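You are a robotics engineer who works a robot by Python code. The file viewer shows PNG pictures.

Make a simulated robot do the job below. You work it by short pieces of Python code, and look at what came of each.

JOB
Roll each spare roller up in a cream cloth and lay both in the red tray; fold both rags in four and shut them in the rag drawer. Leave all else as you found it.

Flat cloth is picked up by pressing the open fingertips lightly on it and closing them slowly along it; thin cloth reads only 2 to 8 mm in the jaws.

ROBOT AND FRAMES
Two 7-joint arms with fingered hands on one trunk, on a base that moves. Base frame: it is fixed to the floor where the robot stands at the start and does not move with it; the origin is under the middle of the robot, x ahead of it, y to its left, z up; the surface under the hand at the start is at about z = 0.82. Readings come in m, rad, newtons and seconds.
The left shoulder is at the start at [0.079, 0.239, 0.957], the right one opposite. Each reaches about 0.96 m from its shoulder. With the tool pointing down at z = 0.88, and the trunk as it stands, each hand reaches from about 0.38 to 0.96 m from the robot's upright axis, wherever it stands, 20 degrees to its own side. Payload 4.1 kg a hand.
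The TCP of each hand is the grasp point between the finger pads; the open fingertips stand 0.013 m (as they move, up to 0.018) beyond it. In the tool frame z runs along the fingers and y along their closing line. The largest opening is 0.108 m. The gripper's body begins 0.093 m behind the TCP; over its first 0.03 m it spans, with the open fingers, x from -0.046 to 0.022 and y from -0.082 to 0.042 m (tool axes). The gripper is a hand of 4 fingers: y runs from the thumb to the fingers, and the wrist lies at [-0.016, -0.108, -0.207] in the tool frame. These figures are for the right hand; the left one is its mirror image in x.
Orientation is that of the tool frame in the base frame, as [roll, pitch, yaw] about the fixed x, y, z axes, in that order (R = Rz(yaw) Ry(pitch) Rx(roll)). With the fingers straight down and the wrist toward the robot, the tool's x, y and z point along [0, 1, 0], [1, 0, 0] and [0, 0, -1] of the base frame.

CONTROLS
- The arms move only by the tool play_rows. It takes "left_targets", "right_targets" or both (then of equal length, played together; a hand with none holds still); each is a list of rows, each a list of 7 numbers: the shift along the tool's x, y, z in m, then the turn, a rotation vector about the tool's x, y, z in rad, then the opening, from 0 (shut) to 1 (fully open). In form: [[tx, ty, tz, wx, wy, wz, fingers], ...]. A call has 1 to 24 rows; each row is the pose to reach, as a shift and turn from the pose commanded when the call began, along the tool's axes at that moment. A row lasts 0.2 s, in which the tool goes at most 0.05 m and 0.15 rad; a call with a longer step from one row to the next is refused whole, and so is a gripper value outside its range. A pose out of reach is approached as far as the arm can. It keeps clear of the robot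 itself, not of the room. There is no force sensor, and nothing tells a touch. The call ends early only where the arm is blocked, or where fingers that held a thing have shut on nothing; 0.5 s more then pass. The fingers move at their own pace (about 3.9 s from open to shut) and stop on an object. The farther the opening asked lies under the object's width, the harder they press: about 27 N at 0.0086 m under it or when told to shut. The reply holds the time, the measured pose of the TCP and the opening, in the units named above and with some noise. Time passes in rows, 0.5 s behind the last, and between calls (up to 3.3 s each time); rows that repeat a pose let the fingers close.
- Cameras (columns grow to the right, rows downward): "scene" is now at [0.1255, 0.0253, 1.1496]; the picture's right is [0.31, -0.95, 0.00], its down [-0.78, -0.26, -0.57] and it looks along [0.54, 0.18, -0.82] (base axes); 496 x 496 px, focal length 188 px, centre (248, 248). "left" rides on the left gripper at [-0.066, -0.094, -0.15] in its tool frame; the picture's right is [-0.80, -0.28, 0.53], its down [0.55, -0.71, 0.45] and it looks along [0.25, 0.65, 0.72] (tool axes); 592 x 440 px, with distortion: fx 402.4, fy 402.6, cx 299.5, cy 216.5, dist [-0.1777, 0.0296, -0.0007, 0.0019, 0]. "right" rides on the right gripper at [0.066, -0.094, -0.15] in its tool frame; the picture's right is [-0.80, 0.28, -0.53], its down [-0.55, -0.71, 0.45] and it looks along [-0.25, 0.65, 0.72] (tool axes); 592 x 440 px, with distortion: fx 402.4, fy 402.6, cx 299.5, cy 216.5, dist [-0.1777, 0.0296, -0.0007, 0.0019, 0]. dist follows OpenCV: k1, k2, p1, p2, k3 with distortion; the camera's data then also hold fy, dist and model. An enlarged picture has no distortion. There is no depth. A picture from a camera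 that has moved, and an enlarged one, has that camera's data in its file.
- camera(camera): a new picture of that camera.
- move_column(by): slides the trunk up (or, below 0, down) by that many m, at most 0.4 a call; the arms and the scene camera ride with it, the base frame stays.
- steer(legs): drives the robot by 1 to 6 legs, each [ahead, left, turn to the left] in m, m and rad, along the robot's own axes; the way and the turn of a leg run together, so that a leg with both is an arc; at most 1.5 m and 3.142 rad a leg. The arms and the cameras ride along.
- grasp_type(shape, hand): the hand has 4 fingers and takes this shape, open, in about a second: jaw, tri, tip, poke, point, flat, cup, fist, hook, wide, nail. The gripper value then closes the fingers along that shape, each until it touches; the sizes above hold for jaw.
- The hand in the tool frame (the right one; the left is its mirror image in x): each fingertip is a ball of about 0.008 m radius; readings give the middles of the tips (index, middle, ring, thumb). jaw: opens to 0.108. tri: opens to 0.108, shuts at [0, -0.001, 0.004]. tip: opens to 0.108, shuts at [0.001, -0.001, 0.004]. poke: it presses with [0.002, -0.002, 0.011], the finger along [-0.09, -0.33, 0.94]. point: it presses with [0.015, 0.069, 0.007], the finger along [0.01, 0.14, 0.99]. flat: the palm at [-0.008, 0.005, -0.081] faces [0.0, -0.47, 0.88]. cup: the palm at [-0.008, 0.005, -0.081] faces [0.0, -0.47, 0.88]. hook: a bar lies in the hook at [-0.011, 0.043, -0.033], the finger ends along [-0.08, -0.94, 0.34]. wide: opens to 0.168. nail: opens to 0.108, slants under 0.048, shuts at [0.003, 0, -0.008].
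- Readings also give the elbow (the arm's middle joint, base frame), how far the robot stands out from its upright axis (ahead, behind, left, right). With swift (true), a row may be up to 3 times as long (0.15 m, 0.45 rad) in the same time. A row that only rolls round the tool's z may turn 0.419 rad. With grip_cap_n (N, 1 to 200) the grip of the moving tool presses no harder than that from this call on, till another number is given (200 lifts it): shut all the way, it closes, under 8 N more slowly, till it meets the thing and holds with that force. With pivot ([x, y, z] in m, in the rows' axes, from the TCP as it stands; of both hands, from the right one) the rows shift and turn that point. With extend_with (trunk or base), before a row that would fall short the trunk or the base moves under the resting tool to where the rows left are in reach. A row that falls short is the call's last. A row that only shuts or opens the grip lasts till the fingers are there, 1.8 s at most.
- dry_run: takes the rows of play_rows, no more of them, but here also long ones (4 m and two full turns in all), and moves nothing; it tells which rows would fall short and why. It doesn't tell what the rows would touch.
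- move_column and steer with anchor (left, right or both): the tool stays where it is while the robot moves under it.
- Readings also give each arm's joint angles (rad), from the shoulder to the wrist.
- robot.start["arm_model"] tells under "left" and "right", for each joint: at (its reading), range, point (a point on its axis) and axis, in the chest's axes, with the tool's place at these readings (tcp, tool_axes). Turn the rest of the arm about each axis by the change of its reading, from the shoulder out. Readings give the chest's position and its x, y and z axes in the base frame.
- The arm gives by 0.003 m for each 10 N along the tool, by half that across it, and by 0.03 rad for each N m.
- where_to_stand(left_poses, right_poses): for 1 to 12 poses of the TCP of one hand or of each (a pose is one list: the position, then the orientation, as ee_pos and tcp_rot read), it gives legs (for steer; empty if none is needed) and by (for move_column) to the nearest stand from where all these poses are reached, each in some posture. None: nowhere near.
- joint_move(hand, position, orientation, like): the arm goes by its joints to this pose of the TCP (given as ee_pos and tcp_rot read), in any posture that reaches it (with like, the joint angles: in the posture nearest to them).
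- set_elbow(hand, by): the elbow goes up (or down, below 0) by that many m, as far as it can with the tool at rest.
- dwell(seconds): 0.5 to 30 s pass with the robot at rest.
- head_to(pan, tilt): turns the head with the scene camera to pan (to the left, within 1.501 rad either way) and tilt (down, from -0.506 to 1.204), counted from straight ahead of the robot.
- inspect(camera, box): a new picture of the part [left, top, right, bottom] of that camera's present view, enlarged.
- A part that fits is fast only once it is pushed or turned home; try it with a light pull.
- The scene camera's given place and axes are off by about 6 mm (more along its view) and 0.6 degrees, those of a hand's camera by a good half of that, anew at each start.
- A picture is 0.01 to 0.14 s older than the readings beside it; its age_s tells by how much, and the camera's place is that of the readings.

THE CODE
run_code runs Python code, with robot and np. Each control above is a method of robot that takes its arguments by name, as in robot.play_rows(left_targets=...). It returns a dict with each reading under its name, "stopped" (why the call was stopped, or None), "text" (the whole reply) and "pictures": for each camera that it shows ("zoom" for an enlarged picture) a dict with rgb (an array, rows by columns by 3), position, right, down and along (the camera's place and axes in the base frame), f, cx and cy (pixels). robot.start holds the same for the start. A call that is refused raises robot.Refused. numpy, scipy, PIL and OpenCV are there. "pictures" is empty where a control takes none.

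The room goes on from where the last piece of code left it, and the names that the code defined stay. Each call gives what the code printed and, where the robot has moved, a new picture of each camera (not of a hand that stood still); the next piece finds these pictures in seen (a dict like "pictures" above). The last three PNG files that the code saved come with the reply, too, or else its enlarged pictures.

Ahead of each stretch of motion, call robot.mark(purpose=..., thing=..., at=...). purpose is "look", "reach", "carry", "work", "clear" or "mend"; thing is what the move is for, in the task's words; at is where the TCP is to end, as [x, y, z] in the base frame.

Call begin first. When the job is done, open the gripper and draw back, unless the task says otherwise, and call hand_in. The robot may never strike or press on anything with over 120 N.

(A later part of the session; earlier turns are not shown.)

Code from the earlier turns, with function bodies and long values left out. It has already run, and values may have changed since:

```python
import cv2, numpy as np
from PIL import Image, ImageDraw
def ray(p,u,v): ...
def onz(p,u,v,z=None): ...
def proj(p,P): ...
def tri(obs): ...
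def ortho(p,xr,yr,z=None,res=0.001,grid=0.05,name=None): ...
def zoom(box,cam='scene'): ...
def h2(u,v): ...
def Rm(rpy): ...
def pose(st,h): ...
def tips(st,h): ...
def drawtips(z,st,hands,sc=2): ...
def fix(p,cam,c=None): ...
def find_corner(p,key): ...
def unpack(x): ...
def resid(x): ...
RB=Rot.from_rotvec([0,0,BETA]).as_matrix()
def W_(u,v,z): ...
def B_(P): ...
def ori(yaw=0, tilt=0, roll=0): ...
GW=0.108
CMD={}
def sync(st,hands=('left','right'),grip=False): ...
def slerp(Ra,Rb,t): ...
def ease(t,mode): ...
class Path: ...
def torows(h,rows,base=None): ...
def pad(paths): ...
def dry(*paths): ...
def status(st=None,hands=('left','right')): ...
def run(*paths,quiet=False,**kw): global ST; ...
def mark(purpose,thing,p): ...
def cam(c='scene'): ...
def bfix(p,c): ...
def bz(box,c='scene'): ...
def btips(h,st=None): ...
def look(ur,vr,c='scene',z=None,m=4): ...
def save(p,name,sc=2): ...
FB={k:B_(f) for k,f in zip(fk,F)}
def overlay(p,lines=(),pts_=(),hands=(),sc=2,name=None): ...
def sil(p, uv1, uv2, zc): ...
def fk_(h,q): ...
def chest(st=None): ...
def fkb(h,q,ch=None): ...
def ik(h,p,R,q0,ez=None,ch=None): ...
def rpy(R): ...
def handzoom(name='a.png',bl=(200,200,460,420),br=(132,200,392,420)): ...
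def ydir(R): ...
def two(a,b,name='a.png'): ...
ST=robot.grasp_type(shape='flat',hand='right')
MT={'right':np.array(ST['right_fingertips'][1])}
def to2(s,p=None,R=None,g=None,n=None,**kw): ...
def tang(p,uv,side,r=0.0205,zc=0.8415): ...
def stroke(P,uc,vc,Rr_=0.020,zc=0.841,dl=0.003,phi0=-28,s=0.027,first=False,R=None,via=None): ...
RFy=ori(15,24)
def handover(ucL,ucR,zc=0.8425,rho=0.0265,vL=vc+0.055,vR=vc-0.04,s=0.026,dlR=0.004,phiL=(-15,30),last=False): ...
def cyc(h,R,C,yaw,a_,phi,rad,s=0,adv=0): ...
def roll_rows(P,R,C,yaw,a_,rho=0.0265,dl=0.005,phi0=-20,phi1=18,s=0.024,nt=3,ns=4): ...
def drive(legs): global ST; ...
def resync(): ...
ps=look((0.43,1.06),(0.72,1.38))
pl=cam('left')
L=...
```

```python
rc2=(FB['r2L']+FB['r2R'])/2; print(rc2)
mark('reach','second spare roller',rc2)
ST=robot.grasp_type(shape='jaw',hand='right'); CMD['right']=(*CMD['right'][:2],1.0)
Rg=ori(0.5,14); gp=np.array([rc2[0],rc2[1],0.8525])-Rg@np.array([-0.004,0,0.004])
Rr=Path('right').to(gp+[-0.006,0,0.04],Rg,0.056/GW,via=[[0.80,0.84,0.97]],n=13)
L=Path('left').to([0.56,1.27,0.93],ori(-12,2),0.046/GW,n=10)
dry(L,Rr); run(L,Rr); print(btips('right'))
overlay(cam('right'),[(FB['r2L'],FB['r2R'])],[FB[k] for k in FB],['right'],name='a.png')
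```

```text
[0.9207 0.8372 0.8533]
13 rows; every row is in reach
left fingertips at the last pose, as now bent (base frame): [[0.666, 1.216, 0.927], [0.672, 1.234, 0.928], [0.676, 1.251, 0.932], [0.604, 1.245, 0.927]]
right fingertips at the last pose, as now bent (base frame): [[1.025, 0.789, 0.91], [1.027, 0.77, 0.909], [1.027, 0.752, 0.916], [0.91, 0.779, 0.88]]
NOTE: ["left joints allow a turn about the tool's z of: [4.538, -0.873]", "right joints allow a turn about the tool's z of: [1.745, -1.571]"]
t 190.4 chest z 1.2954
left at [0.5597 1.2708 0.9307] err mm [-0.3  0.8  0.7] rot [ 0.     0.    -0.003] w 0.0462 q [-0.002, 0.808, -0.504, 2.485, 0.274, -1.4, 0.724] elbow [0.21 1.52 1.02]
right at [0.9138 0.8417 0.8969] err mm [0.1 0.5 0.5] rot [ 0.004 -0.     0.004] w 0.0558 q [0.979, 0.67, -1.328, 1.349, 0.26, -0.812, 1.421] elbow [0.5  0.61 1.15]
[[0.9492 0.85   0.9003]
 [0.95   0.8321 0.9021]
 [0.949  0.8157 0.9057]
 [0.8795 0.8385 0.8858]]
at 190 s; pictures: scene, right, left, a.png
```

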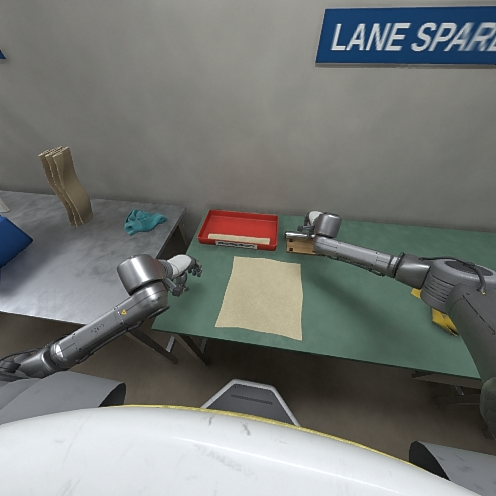

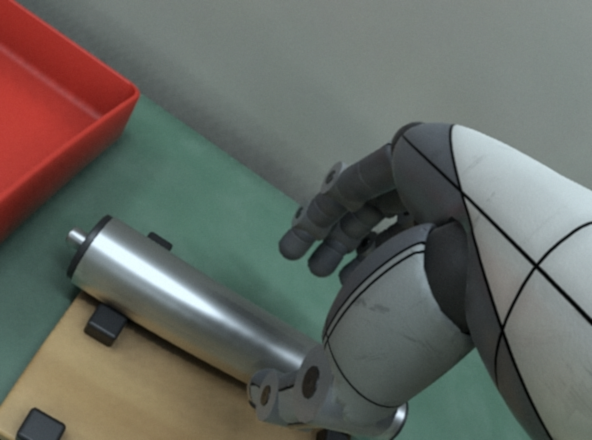

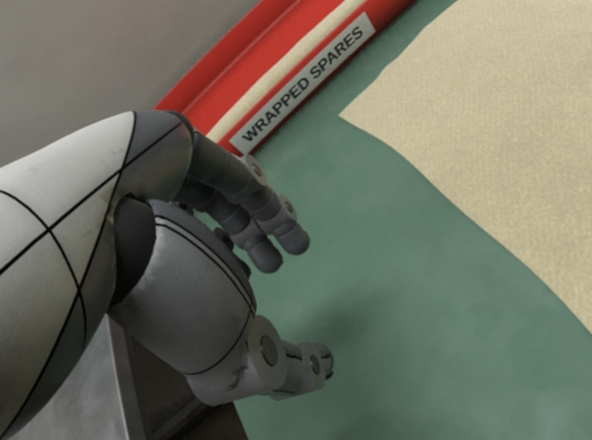

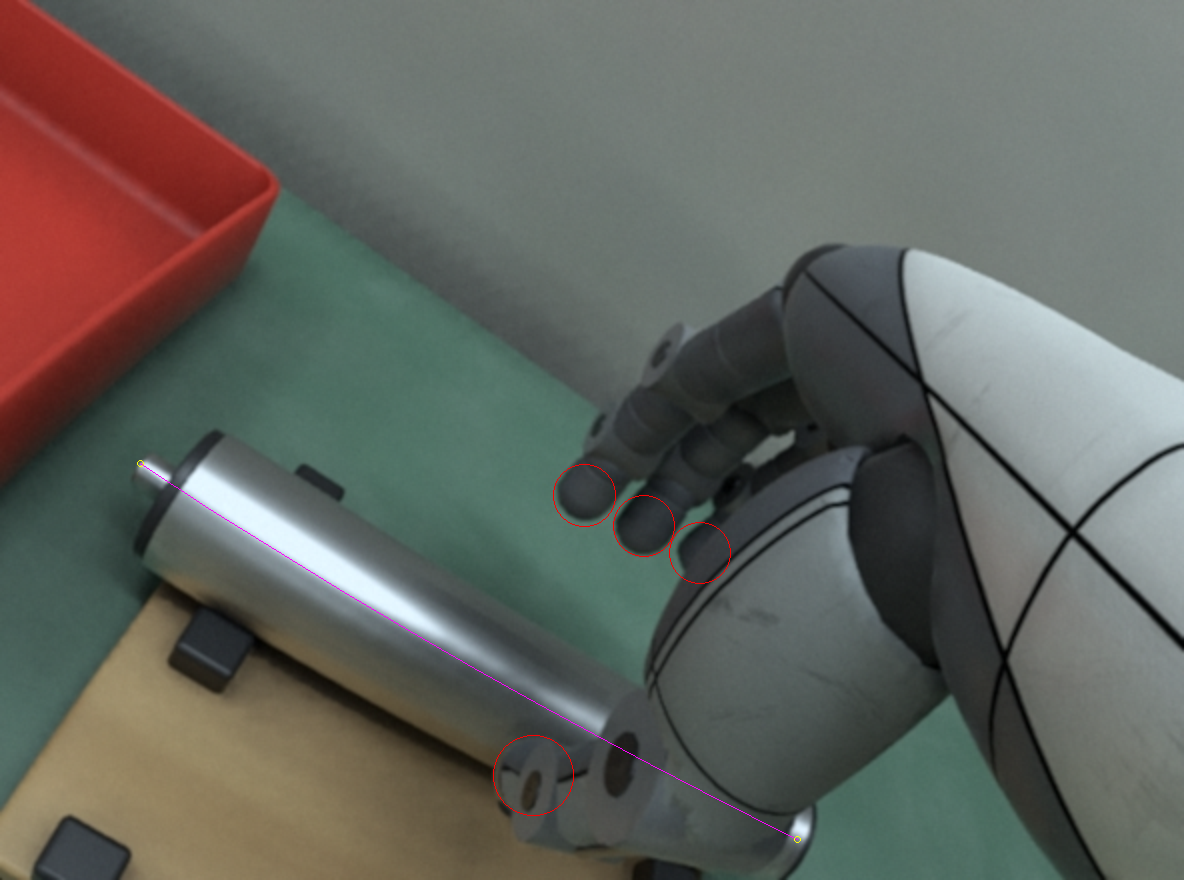

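```python
Rr=Path('right').to(gp+[-0.001,0,-0.0005],n=4,e='out').to(g=0.042/GW,n=2).hold(2,g=0.028/GW)
run(Rr,grip_cap_n=22); print(btips('right'))
pm,Rmz=pose(ST,'right'); pm=B_(pm); Rmz=RB.T@Rmz
roff=Rmz.T@(np.array([0.9197,rc2[1],0.852])-pm); print(roff)
Rp=ori(0,6); pp=np.array([0.586,1.02,0.841])-Rp@roff
if 0.029<ST['right_grip_width']<0.038:
    mark('carry','second spare roller',pp)
    Rr=Path('right').to(d=[-0.003,0,0.04],n=3,e='in').to(pp+[0,0,0.012],Rp,via=[[0.87,0.85,0.95],[0.60,1.01,0.95]],n=13).to(pp+[0,0,-0.0015],n=3,e='out')
    run(Rr)
save(cam('right'),'a.png'); ps=look((0.43,0.8),(0.84,1.2)); ortho(ps,(0.4,0.82),(0.82,1.22),z=0.841,res=0.0006,name='b.png')
```

```text
NOTE: ["right joints allow a turn about the tool's z of: [1.396, -1.396]"]
t 194.1 chest z 1.2962
right at [0.9183 0.8409 0.8566] err mm [-0.4 -0.2  0.7] rot [ 0.004 -0.     0.004] w 0.0343 q [0.944, 0.607, -1.344, 1.216, 0.202, -0.726, 1.449] elbow [0.5  0.63 1.13]
[[0.9434 0.8489 0.8586]
 [0.9439 0.8315 0.8584]
 [0.9436 0.8144 0.8629]
 [0.8955 0.84   0.8486]]
[-0.0038  0.0002  0.0048]
NOTE: ["right joints allow a turn about the tool's z of: [0.524, -4.014]"]
t 198.4 chest z 1.2959
right at [0.5851 1.0241 0.846 ] err mm [-0.3  0.2  1.8] rot [-0.005 -0.004  0.003] w 0.033 q [0.773, 0.456, -1.583, 2.032, -0.012, -1.653, 1.775] elbow [0.45 0.67 1.05]
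at 198 s; pictures: scene, right, a.png, b.png
```

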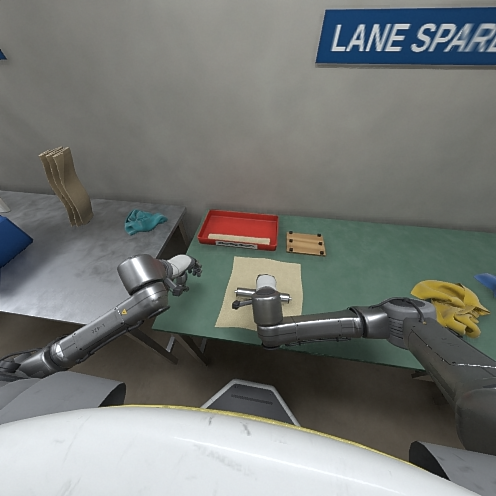

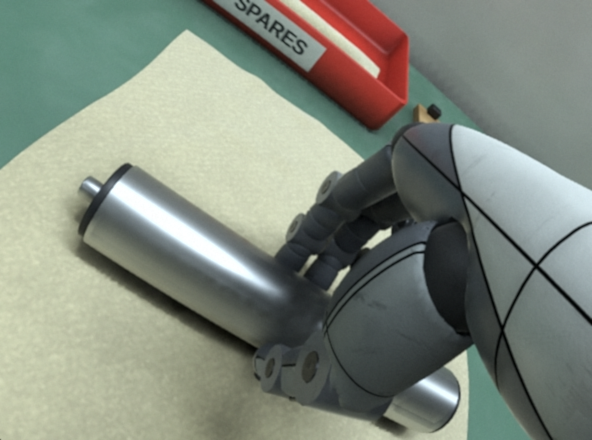

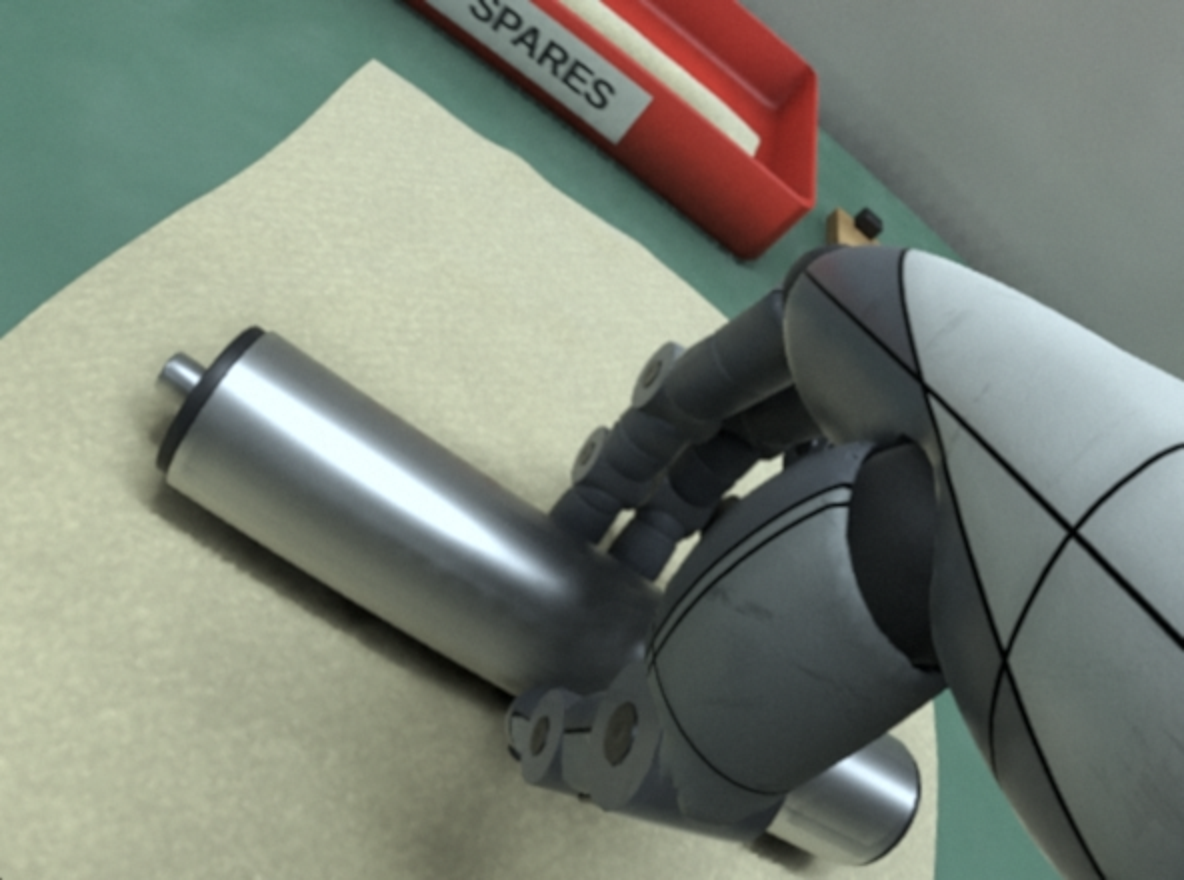

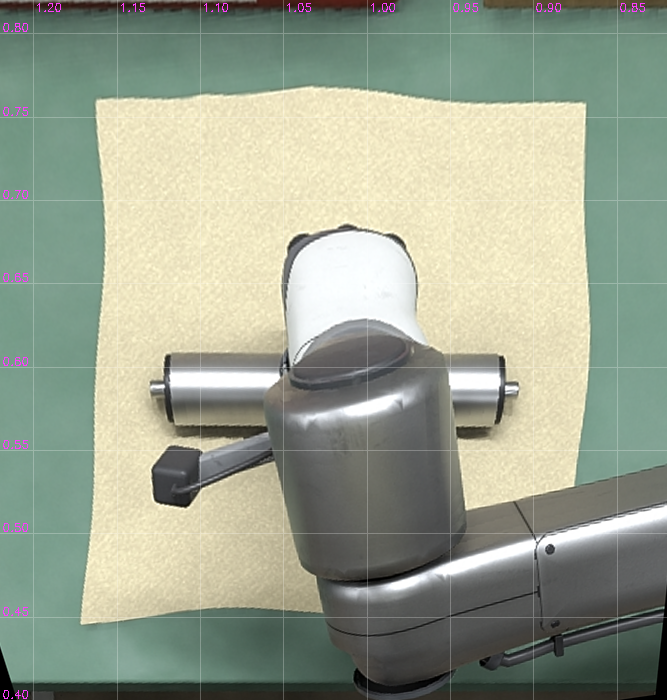

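```python
RL_=ori(-10,2); RR_=ori(10,2)
mark('clear','second spare roller',[0.56,0.98,0.90])
Rr=Path('right').to(g=0.040/GW,n=3).to(g=0.052/GW,n=3).to(d=[0,0,0.035],n=3,e='in')
run(Rr,quiet=True)
mark('reach','near edge of the second cream cloth',[0.4965,0.922,0.8283])
Rr=Path('right').to([0.4965,0.922,0.842],RR_,0.046/GW,via=[[0.56,0.99,0.93],[0.4965,0.922,0.90]],n=9)
L=Path('left').hold(2).to([0.501,1.118,0.842],RL_,0.046/GW,via=[[0.505,1.13,0.91]],n=7)
dry(L,Rr); run(L,Rr); print(btips('left'),btips('right'))
a2,b2=handzoom('b.png',(200,200,500,425),(92,200,392,425))
Image.fromarray(np.hstack([ortho(a2,(0.43,0.58),(1.04,1.19),res=0.0003,grid=0.02),ortho(b2,(0.43,0.58),(0.85,1.0),res=0.0003,grid=0.02)])).save('a.png')
```

```text
NOTE: ["right joints allow a turn about the tool's z of: [0.349, -3.84]"]
9 rows; every row is in reach
left fingertips at the last pose, as now bent (base frame): [[0.596, 1.07, 0.839], [0.6, 1.088, 0.84], [0.605, 1.105, 0.844], [0.538, 1.095, 0.839]]
right fingertips at the last pose, as now bent (base frame): [[0.584, 0.901, 0.84], [0.587, 0.884, 0.84], [0.589, 0.866, 0.844], [0.519, 0.883, 0.838]]
NOTE: ["left joints allow a turn about the tool's z of: [5.585, -0.873]", "right joints allow a turn about the tool's z of: [0.873, -4.189]"]
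t 203.9 chest z 1.2957
left at [0.5006 1.1188 0.8423] err mm [-0.4  0.8  0.3] rot [0.004 0.003 0.002] w 0.0462 q [-0.017, 0.464, -0.963, 2.295, -0.279, -1.457, 0.874] elbow [0.19 1.41 0.94]
right at [0.4969 0.9223 0.8433] err mm [0.4 0.3 1.3] rot [ 0.    -0.002 -0.001] w 0.0466 q [0.653, 0.78, -1.693, 2.332, -0.155, -1.513, 1.695] elbow [0.39 0.55 1.07]
[[0.5306 1.106  0.8382]
 [0.533  1.1233 0.8393]
 [0.5379 1.1409 0.8436]
 [0.4705 1.1272 0.8384]] [[0.5248 0.9352 0.8401]
 [0.5289 0.9175 0.8403]
 [0.5324 0.901  0.8436]
 [0.4673 0.9132 0.8385]]
at 204 s; pictures: scene, right, left, b.png, a.png
```

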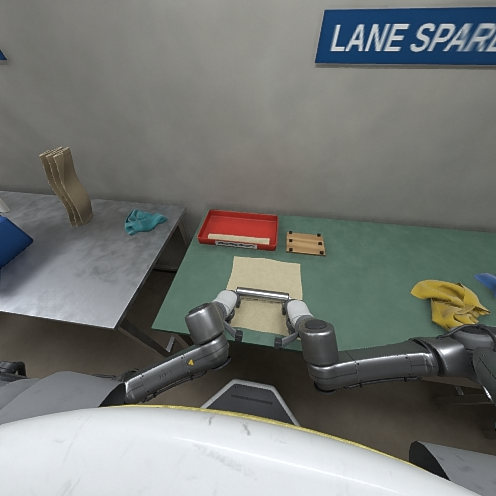

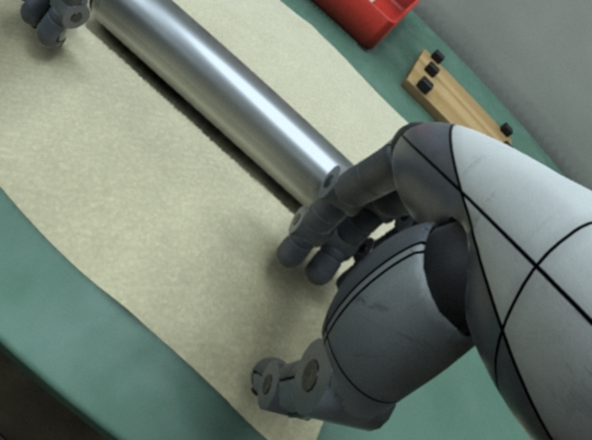

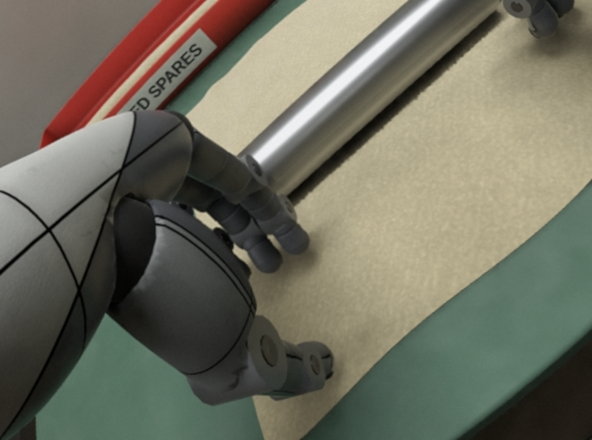

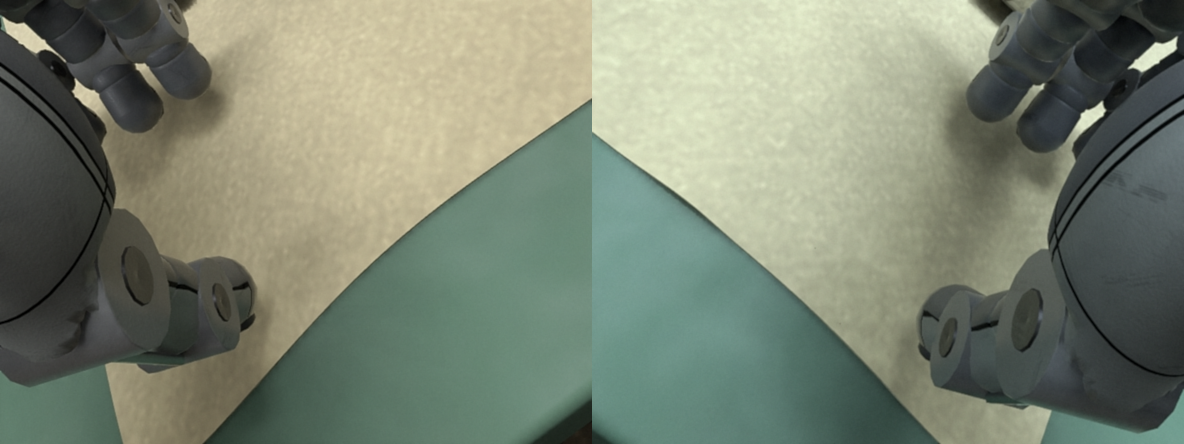

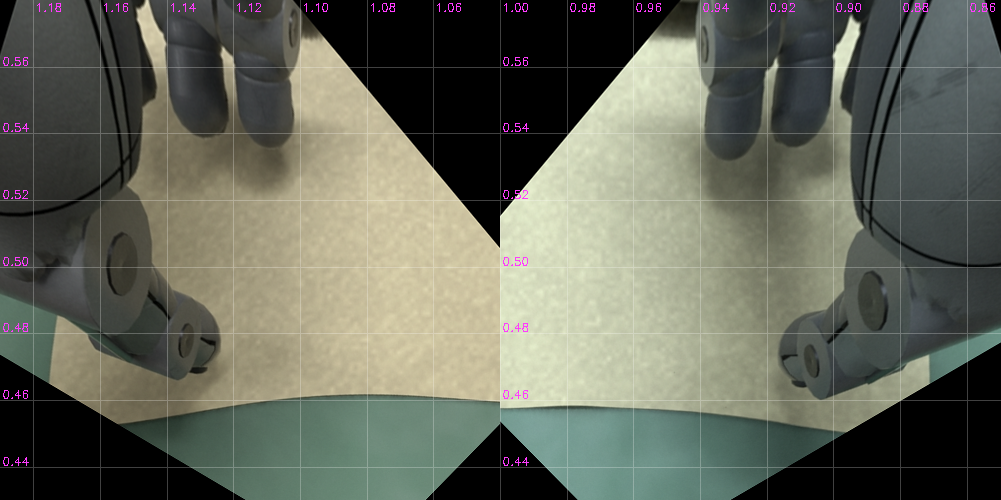

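```python
mark('work','near edge of the second cream cloth',[0.508,1.116,0.83])
L=Path('left').to([0.499,1.118,0.8283],n=3,e='out').to(d=ydir(RL_)*0.010,g=0.0,n=15,e='lin').hold(1)
Rr=Path('right').to([0.495,0.922,0.8280],n=3,e='out').to(d=ydir(RR_)*0.010,g=0.0,n=15,e='lin').hold(1)
run(L,Rr,grip_cap_n=14); print(btips('left'),btips('right'))
a2,b2=handzoom('b.png',(200,200,500,425),(92,200,392,425))
two(bz((440,0,592,114),'left'),bz((0,0,160,120),'right'),'c.png')
```

```text
NOTE: ["left joints allow a turn about the tool's z of: [5.585, -0.698]", "right joints allow a turn about the tool's z of: [0.698, -4.363]"]
t 210.6 chest z 1.2957
left at [0.5076 1.1165 0.8314] err mm [-1.3  0.3  3.1] rot [-0.006 -0.003 -0.   ] w 0.0085 q [-0.017, 0.461, -0.955, 2.253, -0.272, -1.408, 0.881] elbow [0.19 1.4  0.94]
right at [0.5045 0.9246 0.8312] err mm [-0.4  0.8  3.2] rot [ 0.003 -0.005 -0.001] w 0.0102 q [0.644, 0.771, -1.682, 2.283, -0.159, -1.471, 1.691] elbow [0.39 0.55 1.07]
[[0.5159 1.107  0.8291]
 [0.5175 1.1247 0.8301]
 [0.5186 1.1425 0.8315]
 [0.5024 1.1156 0.8307]] [[0.5139 0.9358 0.8293]
 [0.5156 0.9168 0.829 ]
 [0.5164 0.9005 0.8317]
 [0.5005 0.9261 0.831 ]]
at 212 s; pictures: scene, right, left, b.png, c.png
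```

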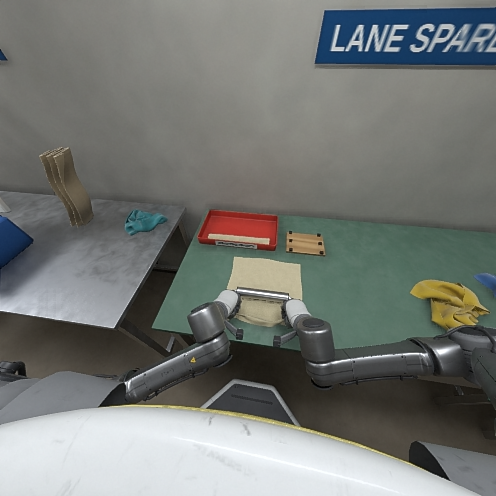

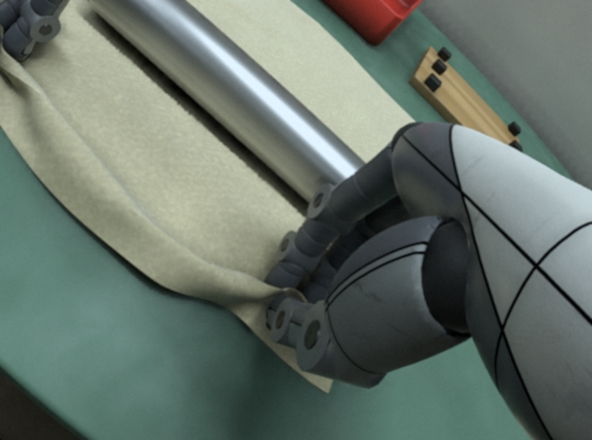

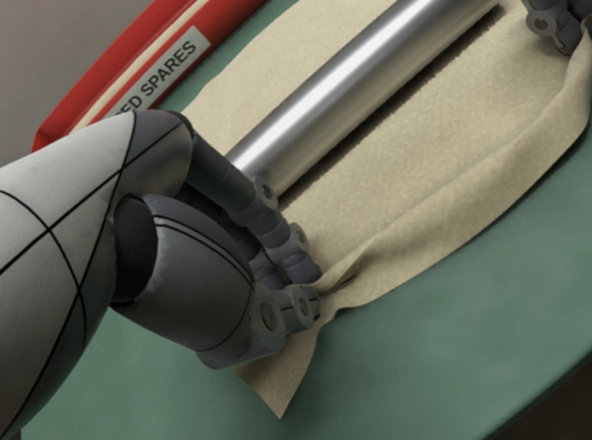

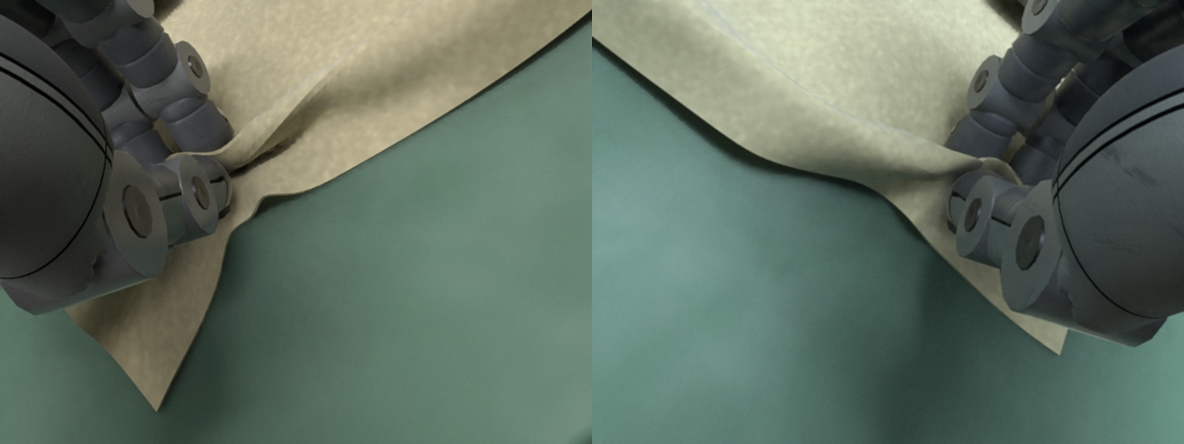

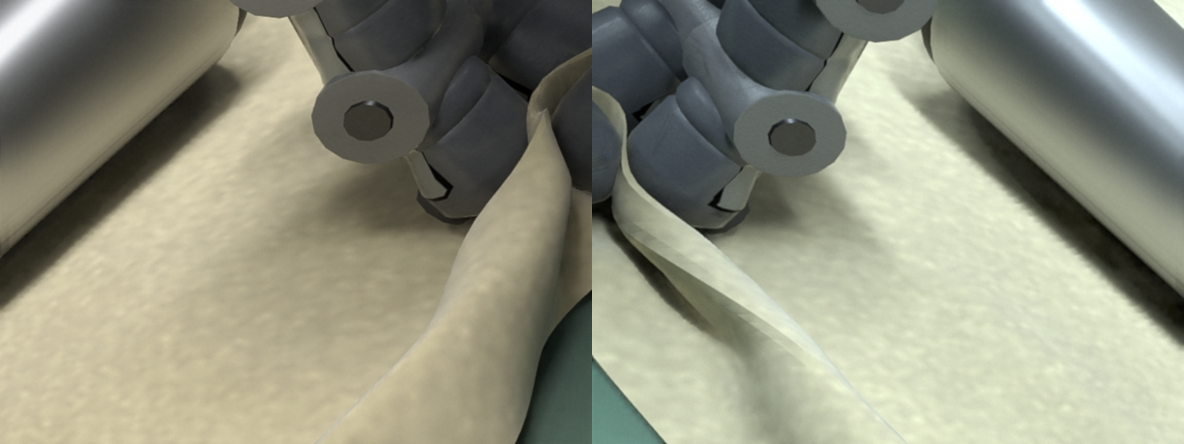

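```python
ps=look((0.43,0.8),(0.84,1.2)); ortho(ps,(0.4,0.82),(0.82,1.22),z=0.841,res=0.0006,grid=0.02,name='a.png')
mark('work','second cream cloth, over the roller',[0.638,1.116,0.866])
L=Path('left').to([0.606,1.116,0.884],via=[[0.514,1.116,0.878],[0.558,1.116,0.902]],n=11,e='in').to([0.638,1.116,0.866],via=[[0.628,1.116,0.881]],n=5,e='out')
Rr=Path('right').to([0.606,0.924,0.884],via=[[0.512,0.924,0.878],[0.558,0.924,0.902]],n=11,e='in').to([0.638,0.924,0.866],via=[[0.628,0.924,0.881]],n=5,e='out')
run(L,Rr)
ps=look((0.43,0.8),(0.84,1.2)); ortho(ps,(0.4,0.82),(0.82,1.22),z=0.841,res=0.0006,grid=0.02,name='b.png')
```

```text
NOTE: ["left joints allow a turn about the tool's z of: [5.236, -0.698]", "right joints allow a turn about the tool's z of: [1.396, -6.283]"]
t 219.2 chest z 1.2952
left at [0.6377 1.1166 0.8665] err mm [-0.3  0.6  0.5] rot [-0.002  0.001 -0.   ] w 0.0085 q [0.255, 0.405, -0.778, 2.086, -0.002, -1.452, 0.796] elbow [0.3  1.38 0.95]
right at [0.6385 0.9241 0.8672] err mm [0.5 0.1 1.2] rot [ 0.    -0.002 -0.001] w 0.0065 q [0.853, 0.794, -1.529, 2.119, 0.161, -1.281, 1.595] elbow [0.45 0.56 1.13]
at 220 s; pictures: scene, right, left, a.png, b.png
```

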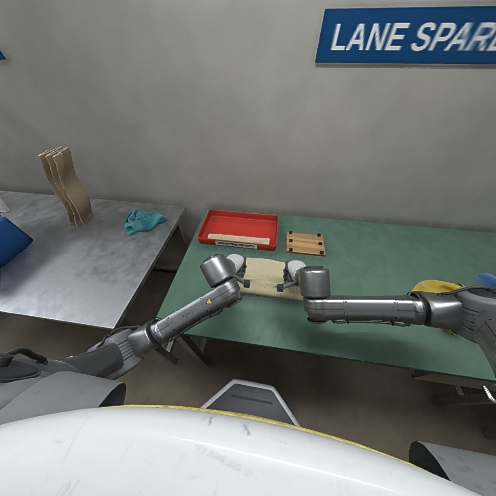

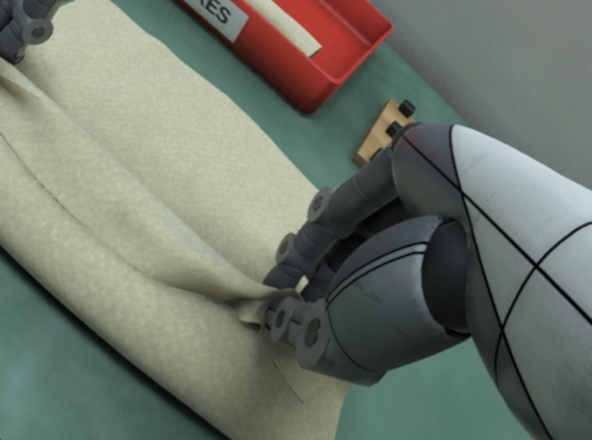

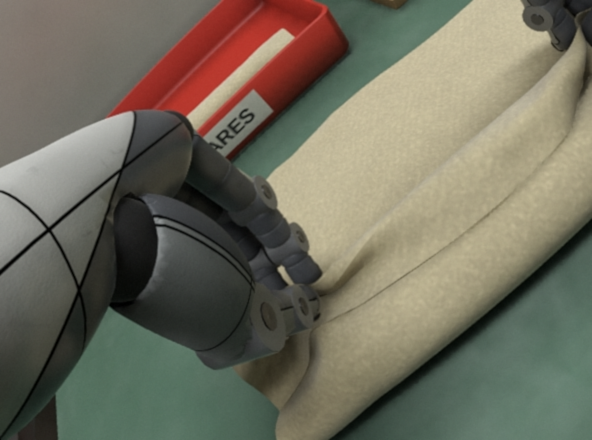

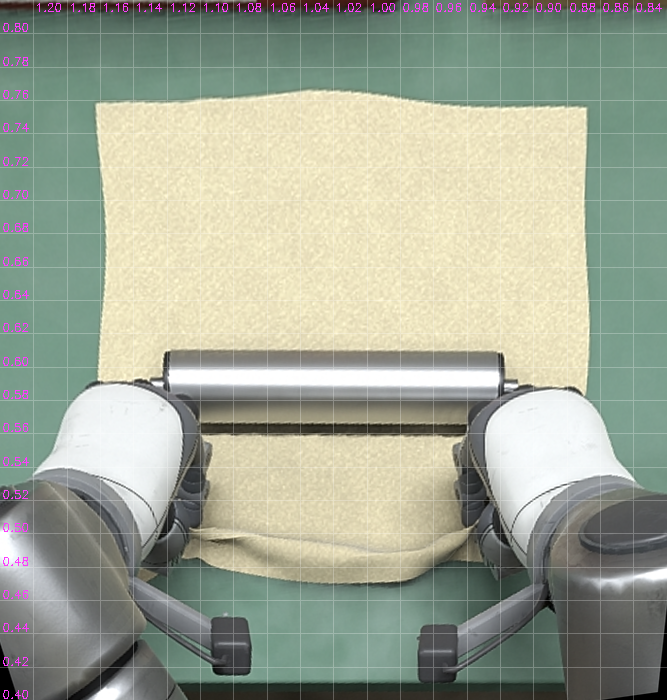

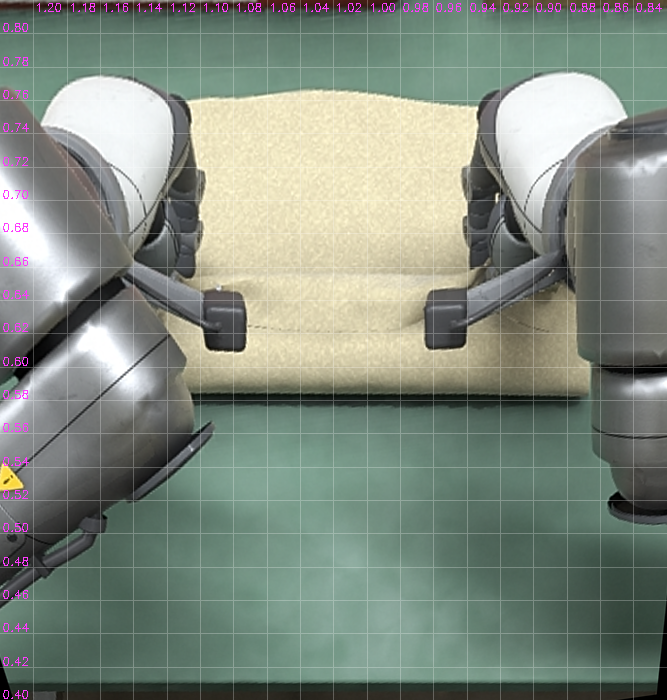

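```python
vc=1.02; RLj=ori(-6,12)
mark('clear','second cream cloth',[0.54,1.08,0.89])
L=Path('left').to(d=[0.009,0,-0.003],n=2,e='out').to(g=0.022/GW,d=[0.004,0,0.002],n=4).to(np.array([0.625,vc+0.06,0.90])-RLj@MT['left'],RLj,1.0,via=[[0.655,1.116,0.925],[0.58,1.09,0.92]],n=9)
Rr=Path('right').to(d=[0.009,0,-0.003],n=2,e='out').to(g=0.022/GW,d=[0.004,0,0.002],n=4).to([0.53,0.93,0.915],RFy,0.07/GW,via=[[0.655,0.924,0.925],[0.60,0.924,0.93]],n=9)
dry(L,Rr); run(L,Rr)
mark('reach','second roll',[0.50,0.97,0.82])
ST=robot.grasp_type(shape='flat',hand='right'); CMD['right']=(*CMD['right'][:2],1.0)
ps=look((0.5,0.8),(0.84,1.2)); ortho(ps,(0.52,0.82),(0.82,1.22),z=0.841,res=0.0005,grid=0.02,name='b.png')
```

```text
15 rows; every row is in reach
left fingertips at the last pose, as now bent (base frame): [[0.635, 1.031, 0.891], [0.637, 1.049, 0.892], [0.637, 1.066, 0.893], [0.622, 1.039, 0.89]]
right fingertips at the last pose, as now bent (base frame): [[0.595, 0.907, 0.916], [0.597, 0.888, 0.916], [0.597, 0.871, 0.918], [0.583, 0.897, 0.913]]
NOTE: ["left joints allow a turn about the tool's z of: [5.934, -0.698]", "right joints allow a turn about the tool's z of: [1.047, -3.665]"]
t 223.7 chest z 1.2946
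left at [0.5624 1.0767 0.8918] err mm [-0.7  0.2  0.8] rot [-0.002  0.002  0.001] w 0.0758 q [0.11, 0.34, -0.976, 2.225, -0.415, -1.489, 0.93] elbow [0.24 1.36 0.93]
right at [0.5303 0.9298 0.9159] err mm [ 0.3 -0.2  0.9] rot [-0.002  0.001 -0.003] w 0.0683 q [0.62, 0.829, -1.693, 2.358, -0.574, -1.468, 1.662] elbow [0.38 0.54 1.08]
at 225 s; pictures: scene, right, left, b.png
```

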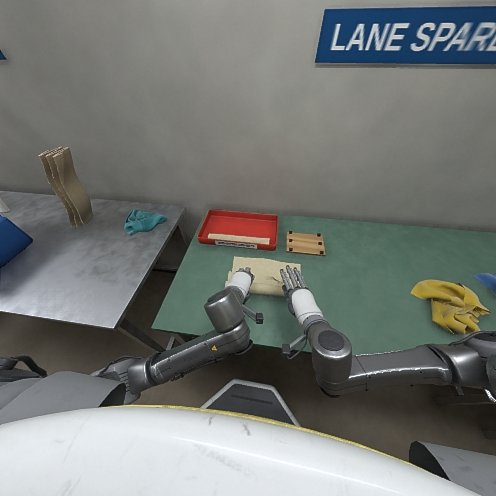

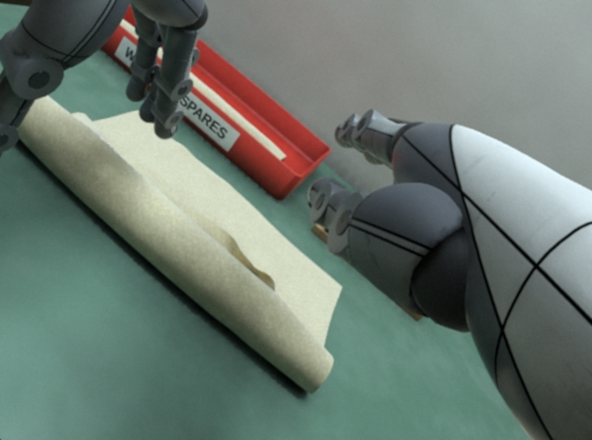

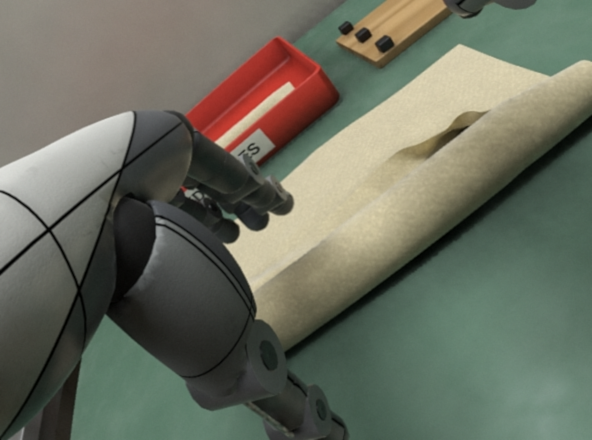

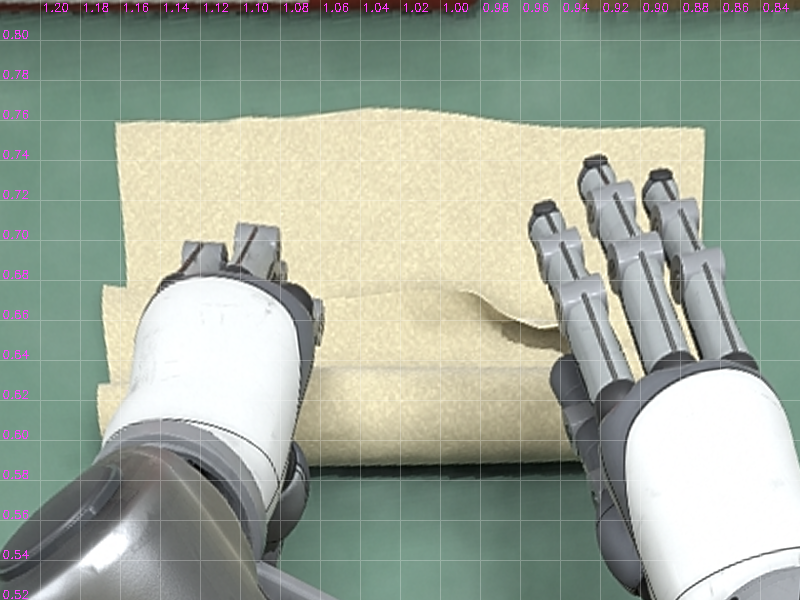

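```python
yw=0; C=np.array([0.612,1.02,0.841])
Rr=Path('right').to(cyc('right',RFy,C,yw,-0.035,-18,0.04),RFy,n=4,e='in').to(cyc('right',RFy,C,yw,-0.035,-18,0.0215),n=3,e='out')
C1=roll_rows(Rr,RFy,C,yw,-0.035,phi0=-18,phi1=18,s=0.026)
L=Path('left').hold(7).to(cyc('left',RLj,C1,yw,0.055,-12,0.045),n=7).to(cyc('left',RLj,C1,yw,0.055,-12,0.0215),n=3,e='out')
mark('work','second roll',Rr.cur[0])
dry(L,Rr); run(L,Rr); print(C1,btips('left'),btips('right'),ST['right_fingertips'])
ps=look((0.55,0.8),(0.84,1.2)); ortho(ps,(0.55,0.83),(0.82,1.22),z=0.842,res=0.0005,grid=0.02,name='b.png')
```

```text
17 rows; every row is in reach
left fingertips at the last pose, as now bent (base frame): [[0.709, 1.016, 0.863], [0.713, 1.032, 0.863], [0.716, 1.051, 0.867], [0.595, 1.05, 0.839]]
right fingertips at the last pose, as now bent (base frame): [[0.727, 0.96, 0.853], [0.744, 0.94, 0.852], [0.739, 0.915, 0.851], [0.679, 0.952, 0.832]]
NOTE: ["left joints allow a turn about the tool's z of: [5.76, -1.047]", "right joints allow a turn about the tool's z of: [0.873, -3.665]"]
t 228.6 chest z 1.2954
left at [0.5874 1.0721 0.8572] err mm [-0.9  0.7  4.2] rot [-0.003 -0.014  0.003] w 0.1047 q [0.124, 0.346, -0.967, 2.086, -0.421, -1.358, 0.988] elbow [0.25 1.36 0.93]
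right at [0.5911 0.971  0.7919] err mm [1.  1.  3.6] rot [ 0.006 -0.01  -0.006] w 0.0 q [0.611, 0.648, -1.689, 1.861, -0.623, -1.211, 1.861] elbow [0.39 0.59 1.04]
[0.6547 1.02   0.841 ] [[0.6462 1.0575 0.8665]
 [0.6494 1.0755 0.8678]
 [0.6507 1.0935 0.8701]
 [0.5289 1.0847 0.8417]] [[0.6702 1.0038 0.8628]
 [0.6857 0.9853 0.8561]
 [0.6827 0.9587 0.8587]
 [0.6236 0.9937 0.842 ]] [[0.0119, 0.1066, -0.0291], [-0.01, 0.1132, -0.0188], [-0.035, 0.1056, -0.0252], [0.0138, 0.0546, -0.03]]
at 229 s; pictures: scene, right, left, b.png
```

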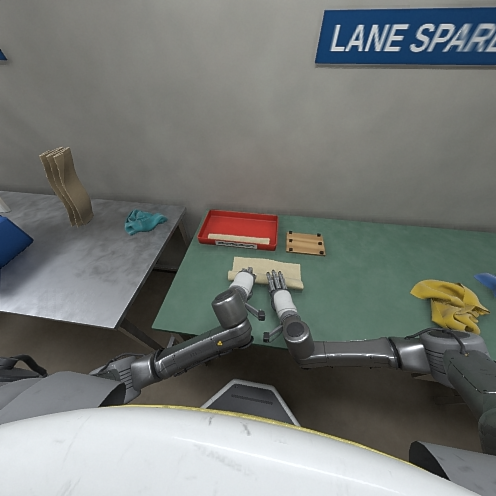

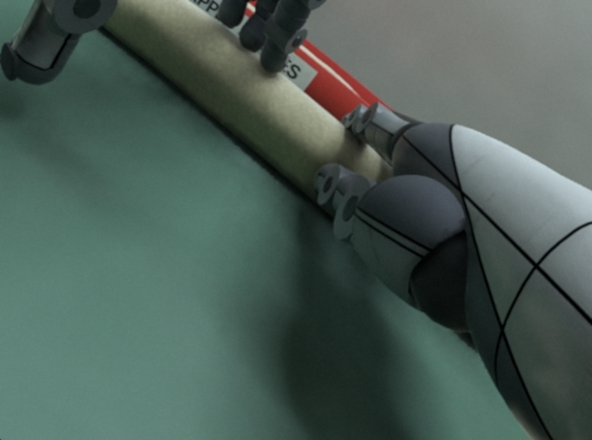

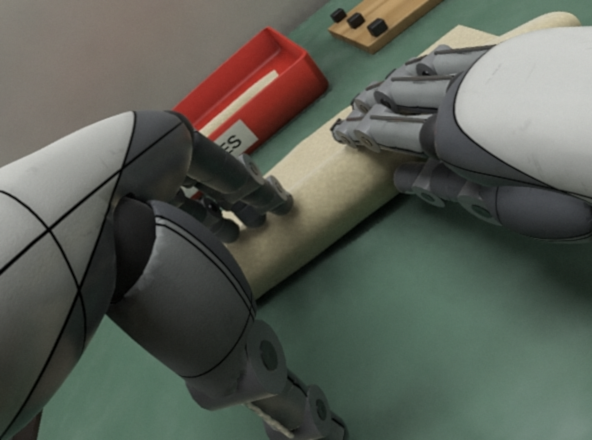

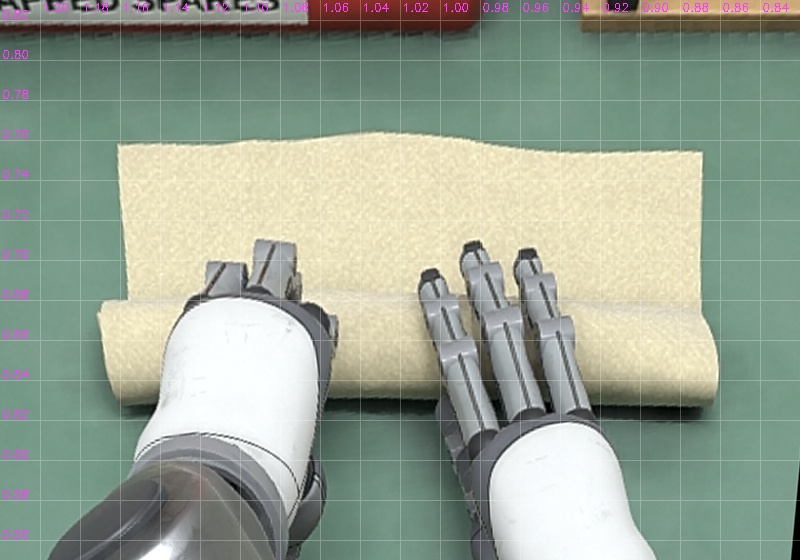

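```python
def cycle(C,yw=0,s=0.024,aR=-0.035,aL=0.055,land=True):
    L=Path('left').hold(1); Rr=Path('right').to(d=[-0.003,0,0.017],n=1)
    Ca=roll_rows(L,RLj,C,yw,aL,phi0=-12,phi1=30,s=0,nt=4)
    Rr.to(cyc('right',RFy,Ca,yw,aR,-15,0.035),n=4,e='lin').to(cyc('right',RFy,Ca,yw,aR,-15,0.0215),n=2,e='out').hold(1)
    L.hold(2).to(d=[0.002,0,0.022],n=1)
    Cb=roll_rows(Rr,RFy,Ca,yw,aR,phi0=-15,phi1=18,s=s)
    if land: L.to(cyc('left',RLj,Cb,yw,aL,-12,0.045),n=7).to(cyc('left',RLj,Cb,yw,aL,-12,0.0215),n=3,e='out')
    return L,Rr,Cb
L,Rr,C2=cycle(np.array([0.654,1.02,0.8413]))
mark('work','second roll',Rr.cur[0])
run(L,Rr); print(C2,btips('left'),btips('right'))
ps=look((0.6,0.85),(0.84,1.2)); ortho(ps,(0.58,0.86),(0.82,1.22),z=0.842,res=0.0005,grid=0.02,name='b.png')
```

```text
NOTE: ["left joints allow a turn about the tool's z of: [5.585, -0.873]", "right joints allow a turn about the tool's z of: [0.873, -3.665]"]
t 233.2 chest z 1.296
left at [0.6458 1.0719 0.8572] err mm [-0.6  0.4  3.9] rot [-0.003 -0.01  -0.   ] w 0.1047 q [0.227, 0.328, -0.897, 1.974, -0.312, -1.311, 0.967] elbow [0.29 1.35 0.94]
right at [0.6473 0.9705 0.7929] err mm [1.2 0.4 3.7] rot [ 0.005 -0.008 -0.006] w 0.1037 q [0.674, 0.637, -1.644, 1.761, -0.55, -1.103, 1.869] elbow [0.41 0.6  1.05]
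[0.7127 1.02   0.8413] [[0.7026 1.0569 0.8658]
 [0.7088 1.0756 0.8669]
 [0.7091 1.0931 0.8699]
 [0.5872 1.0846 0.8419]] [[0.7247 1.004  0.8605]
 [0.7424 0.982  0.8592]
 [0.7382 0.9574 0.8608]
 [0.6782 0.9937 0.842 ]]
at 234 s; pictures: scene, right, left, b.png
```

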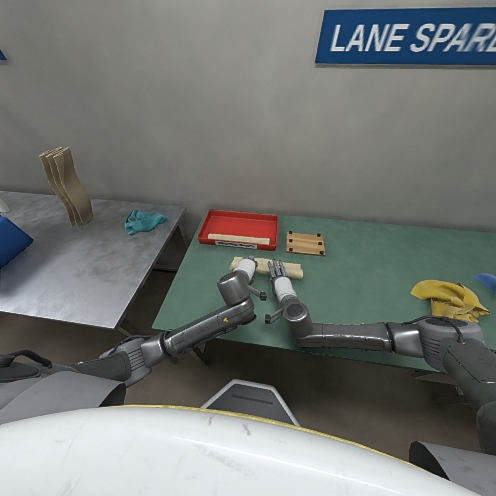

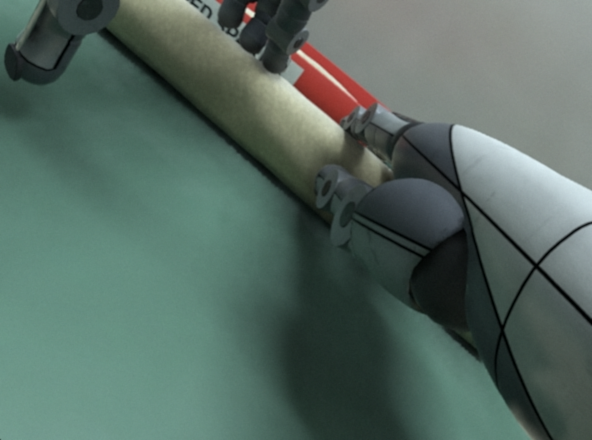

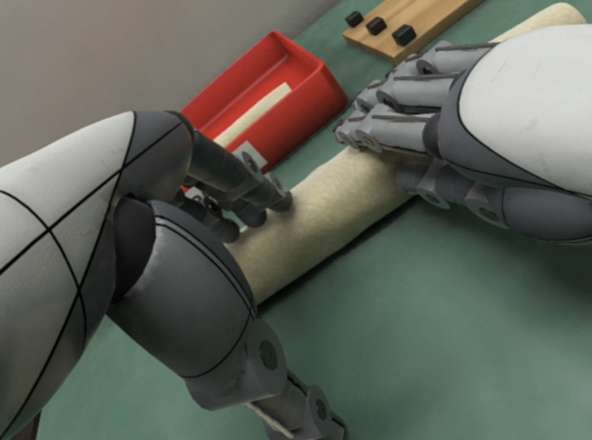

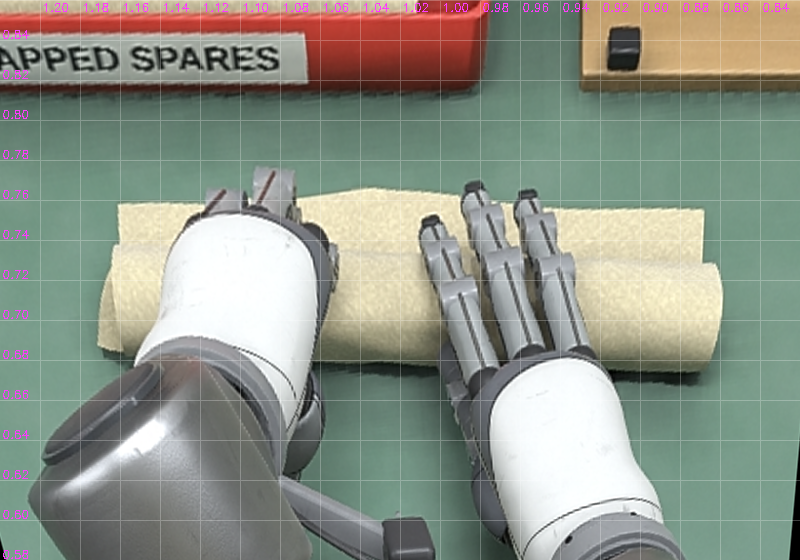

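```python
L,Rr,C3=cycle(np.array([0.7095,1.02,0.8416]),aR=-0.055,land=False)
Rg=ori(0,17); gp=np.array([C3[0]-0.003,1.02,0.8415])-Rg@np.array([0.004,0,0.003])
L.to(gp+[0,0,0.04],Rg,0.066/GW,via=[L.cur[0]+[0.05,0,0.02]],n=9)
mark('work','second roll',Rr.cur[0])
dry(L,Rr); run(L,Rr); print(C3,btips('left'),btips('right'))
ps=look((0.6,0.85),(0.84,1.2)); ortho(ps,(0.62,0.9),(0.82,1.22),z=0.842,res=0.0005,grid=0.02,name='b.png'); save(cam('left'),'a.png')
```

```text
17 rows; every row is in reach
left fingertips at the last pose, as now bent (base frame): [[0.885, 0.955, 0.901], [0.887, 0.973, 0.9], [0.885, 0.992, 0.904], [0.767, 0.978, 0.866]]
right fingertips at the last pose, as now bent (base frame): [[0.838, 0.935, 0.857], [0.854, 0.913, 0.856], [0.849, 0.888, 0.857], [0.791, 0.926, 0.839]]
NOTE: ["left joints allow a turn about the tool's z of: [4.712, -1.047]", "right joints allow a turn about the tool's z of: [0.698, -2.967]"]
t 237.8 chest z 1.2954
left at [0.7632 1.0161 0.8852] err mm [-1.1  0.1  0.8] rot [ 0.     0.003 -0.005] w 0.0626 q [0.531, 0.218, -0.922, 1.634, -0.284, -1.3, 1.147] elbow [0.4  1.29 0.98]
right at [0.7021 0.9504 0.793 ] err mm [0.4 0.3 3.5] rot [ 0.005 -0.011  0.   ] w 0.0 q [0.733, 0.663, -1.618, 1.658, -0.515, -0.965, 1.908] elbow [0.43 0.59 1.07]
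[0.7682 1.02   0.8416] [[0.801  1.0074 0.8924]
 [0.8015 1.0259 0.8925]
 [0.8037 1.0437 0.8968]
 [0.7264 1.0208 0.8708]] [[0.7794 0.9846 0.8624]
 [0.7969 0.9625 0.8596]
 [0.7928 0.9378 0.8612]
 [0.7337 0.9727 0.8422]]
at 238 s; pictures: scene, right, left, b.png, a.png
```

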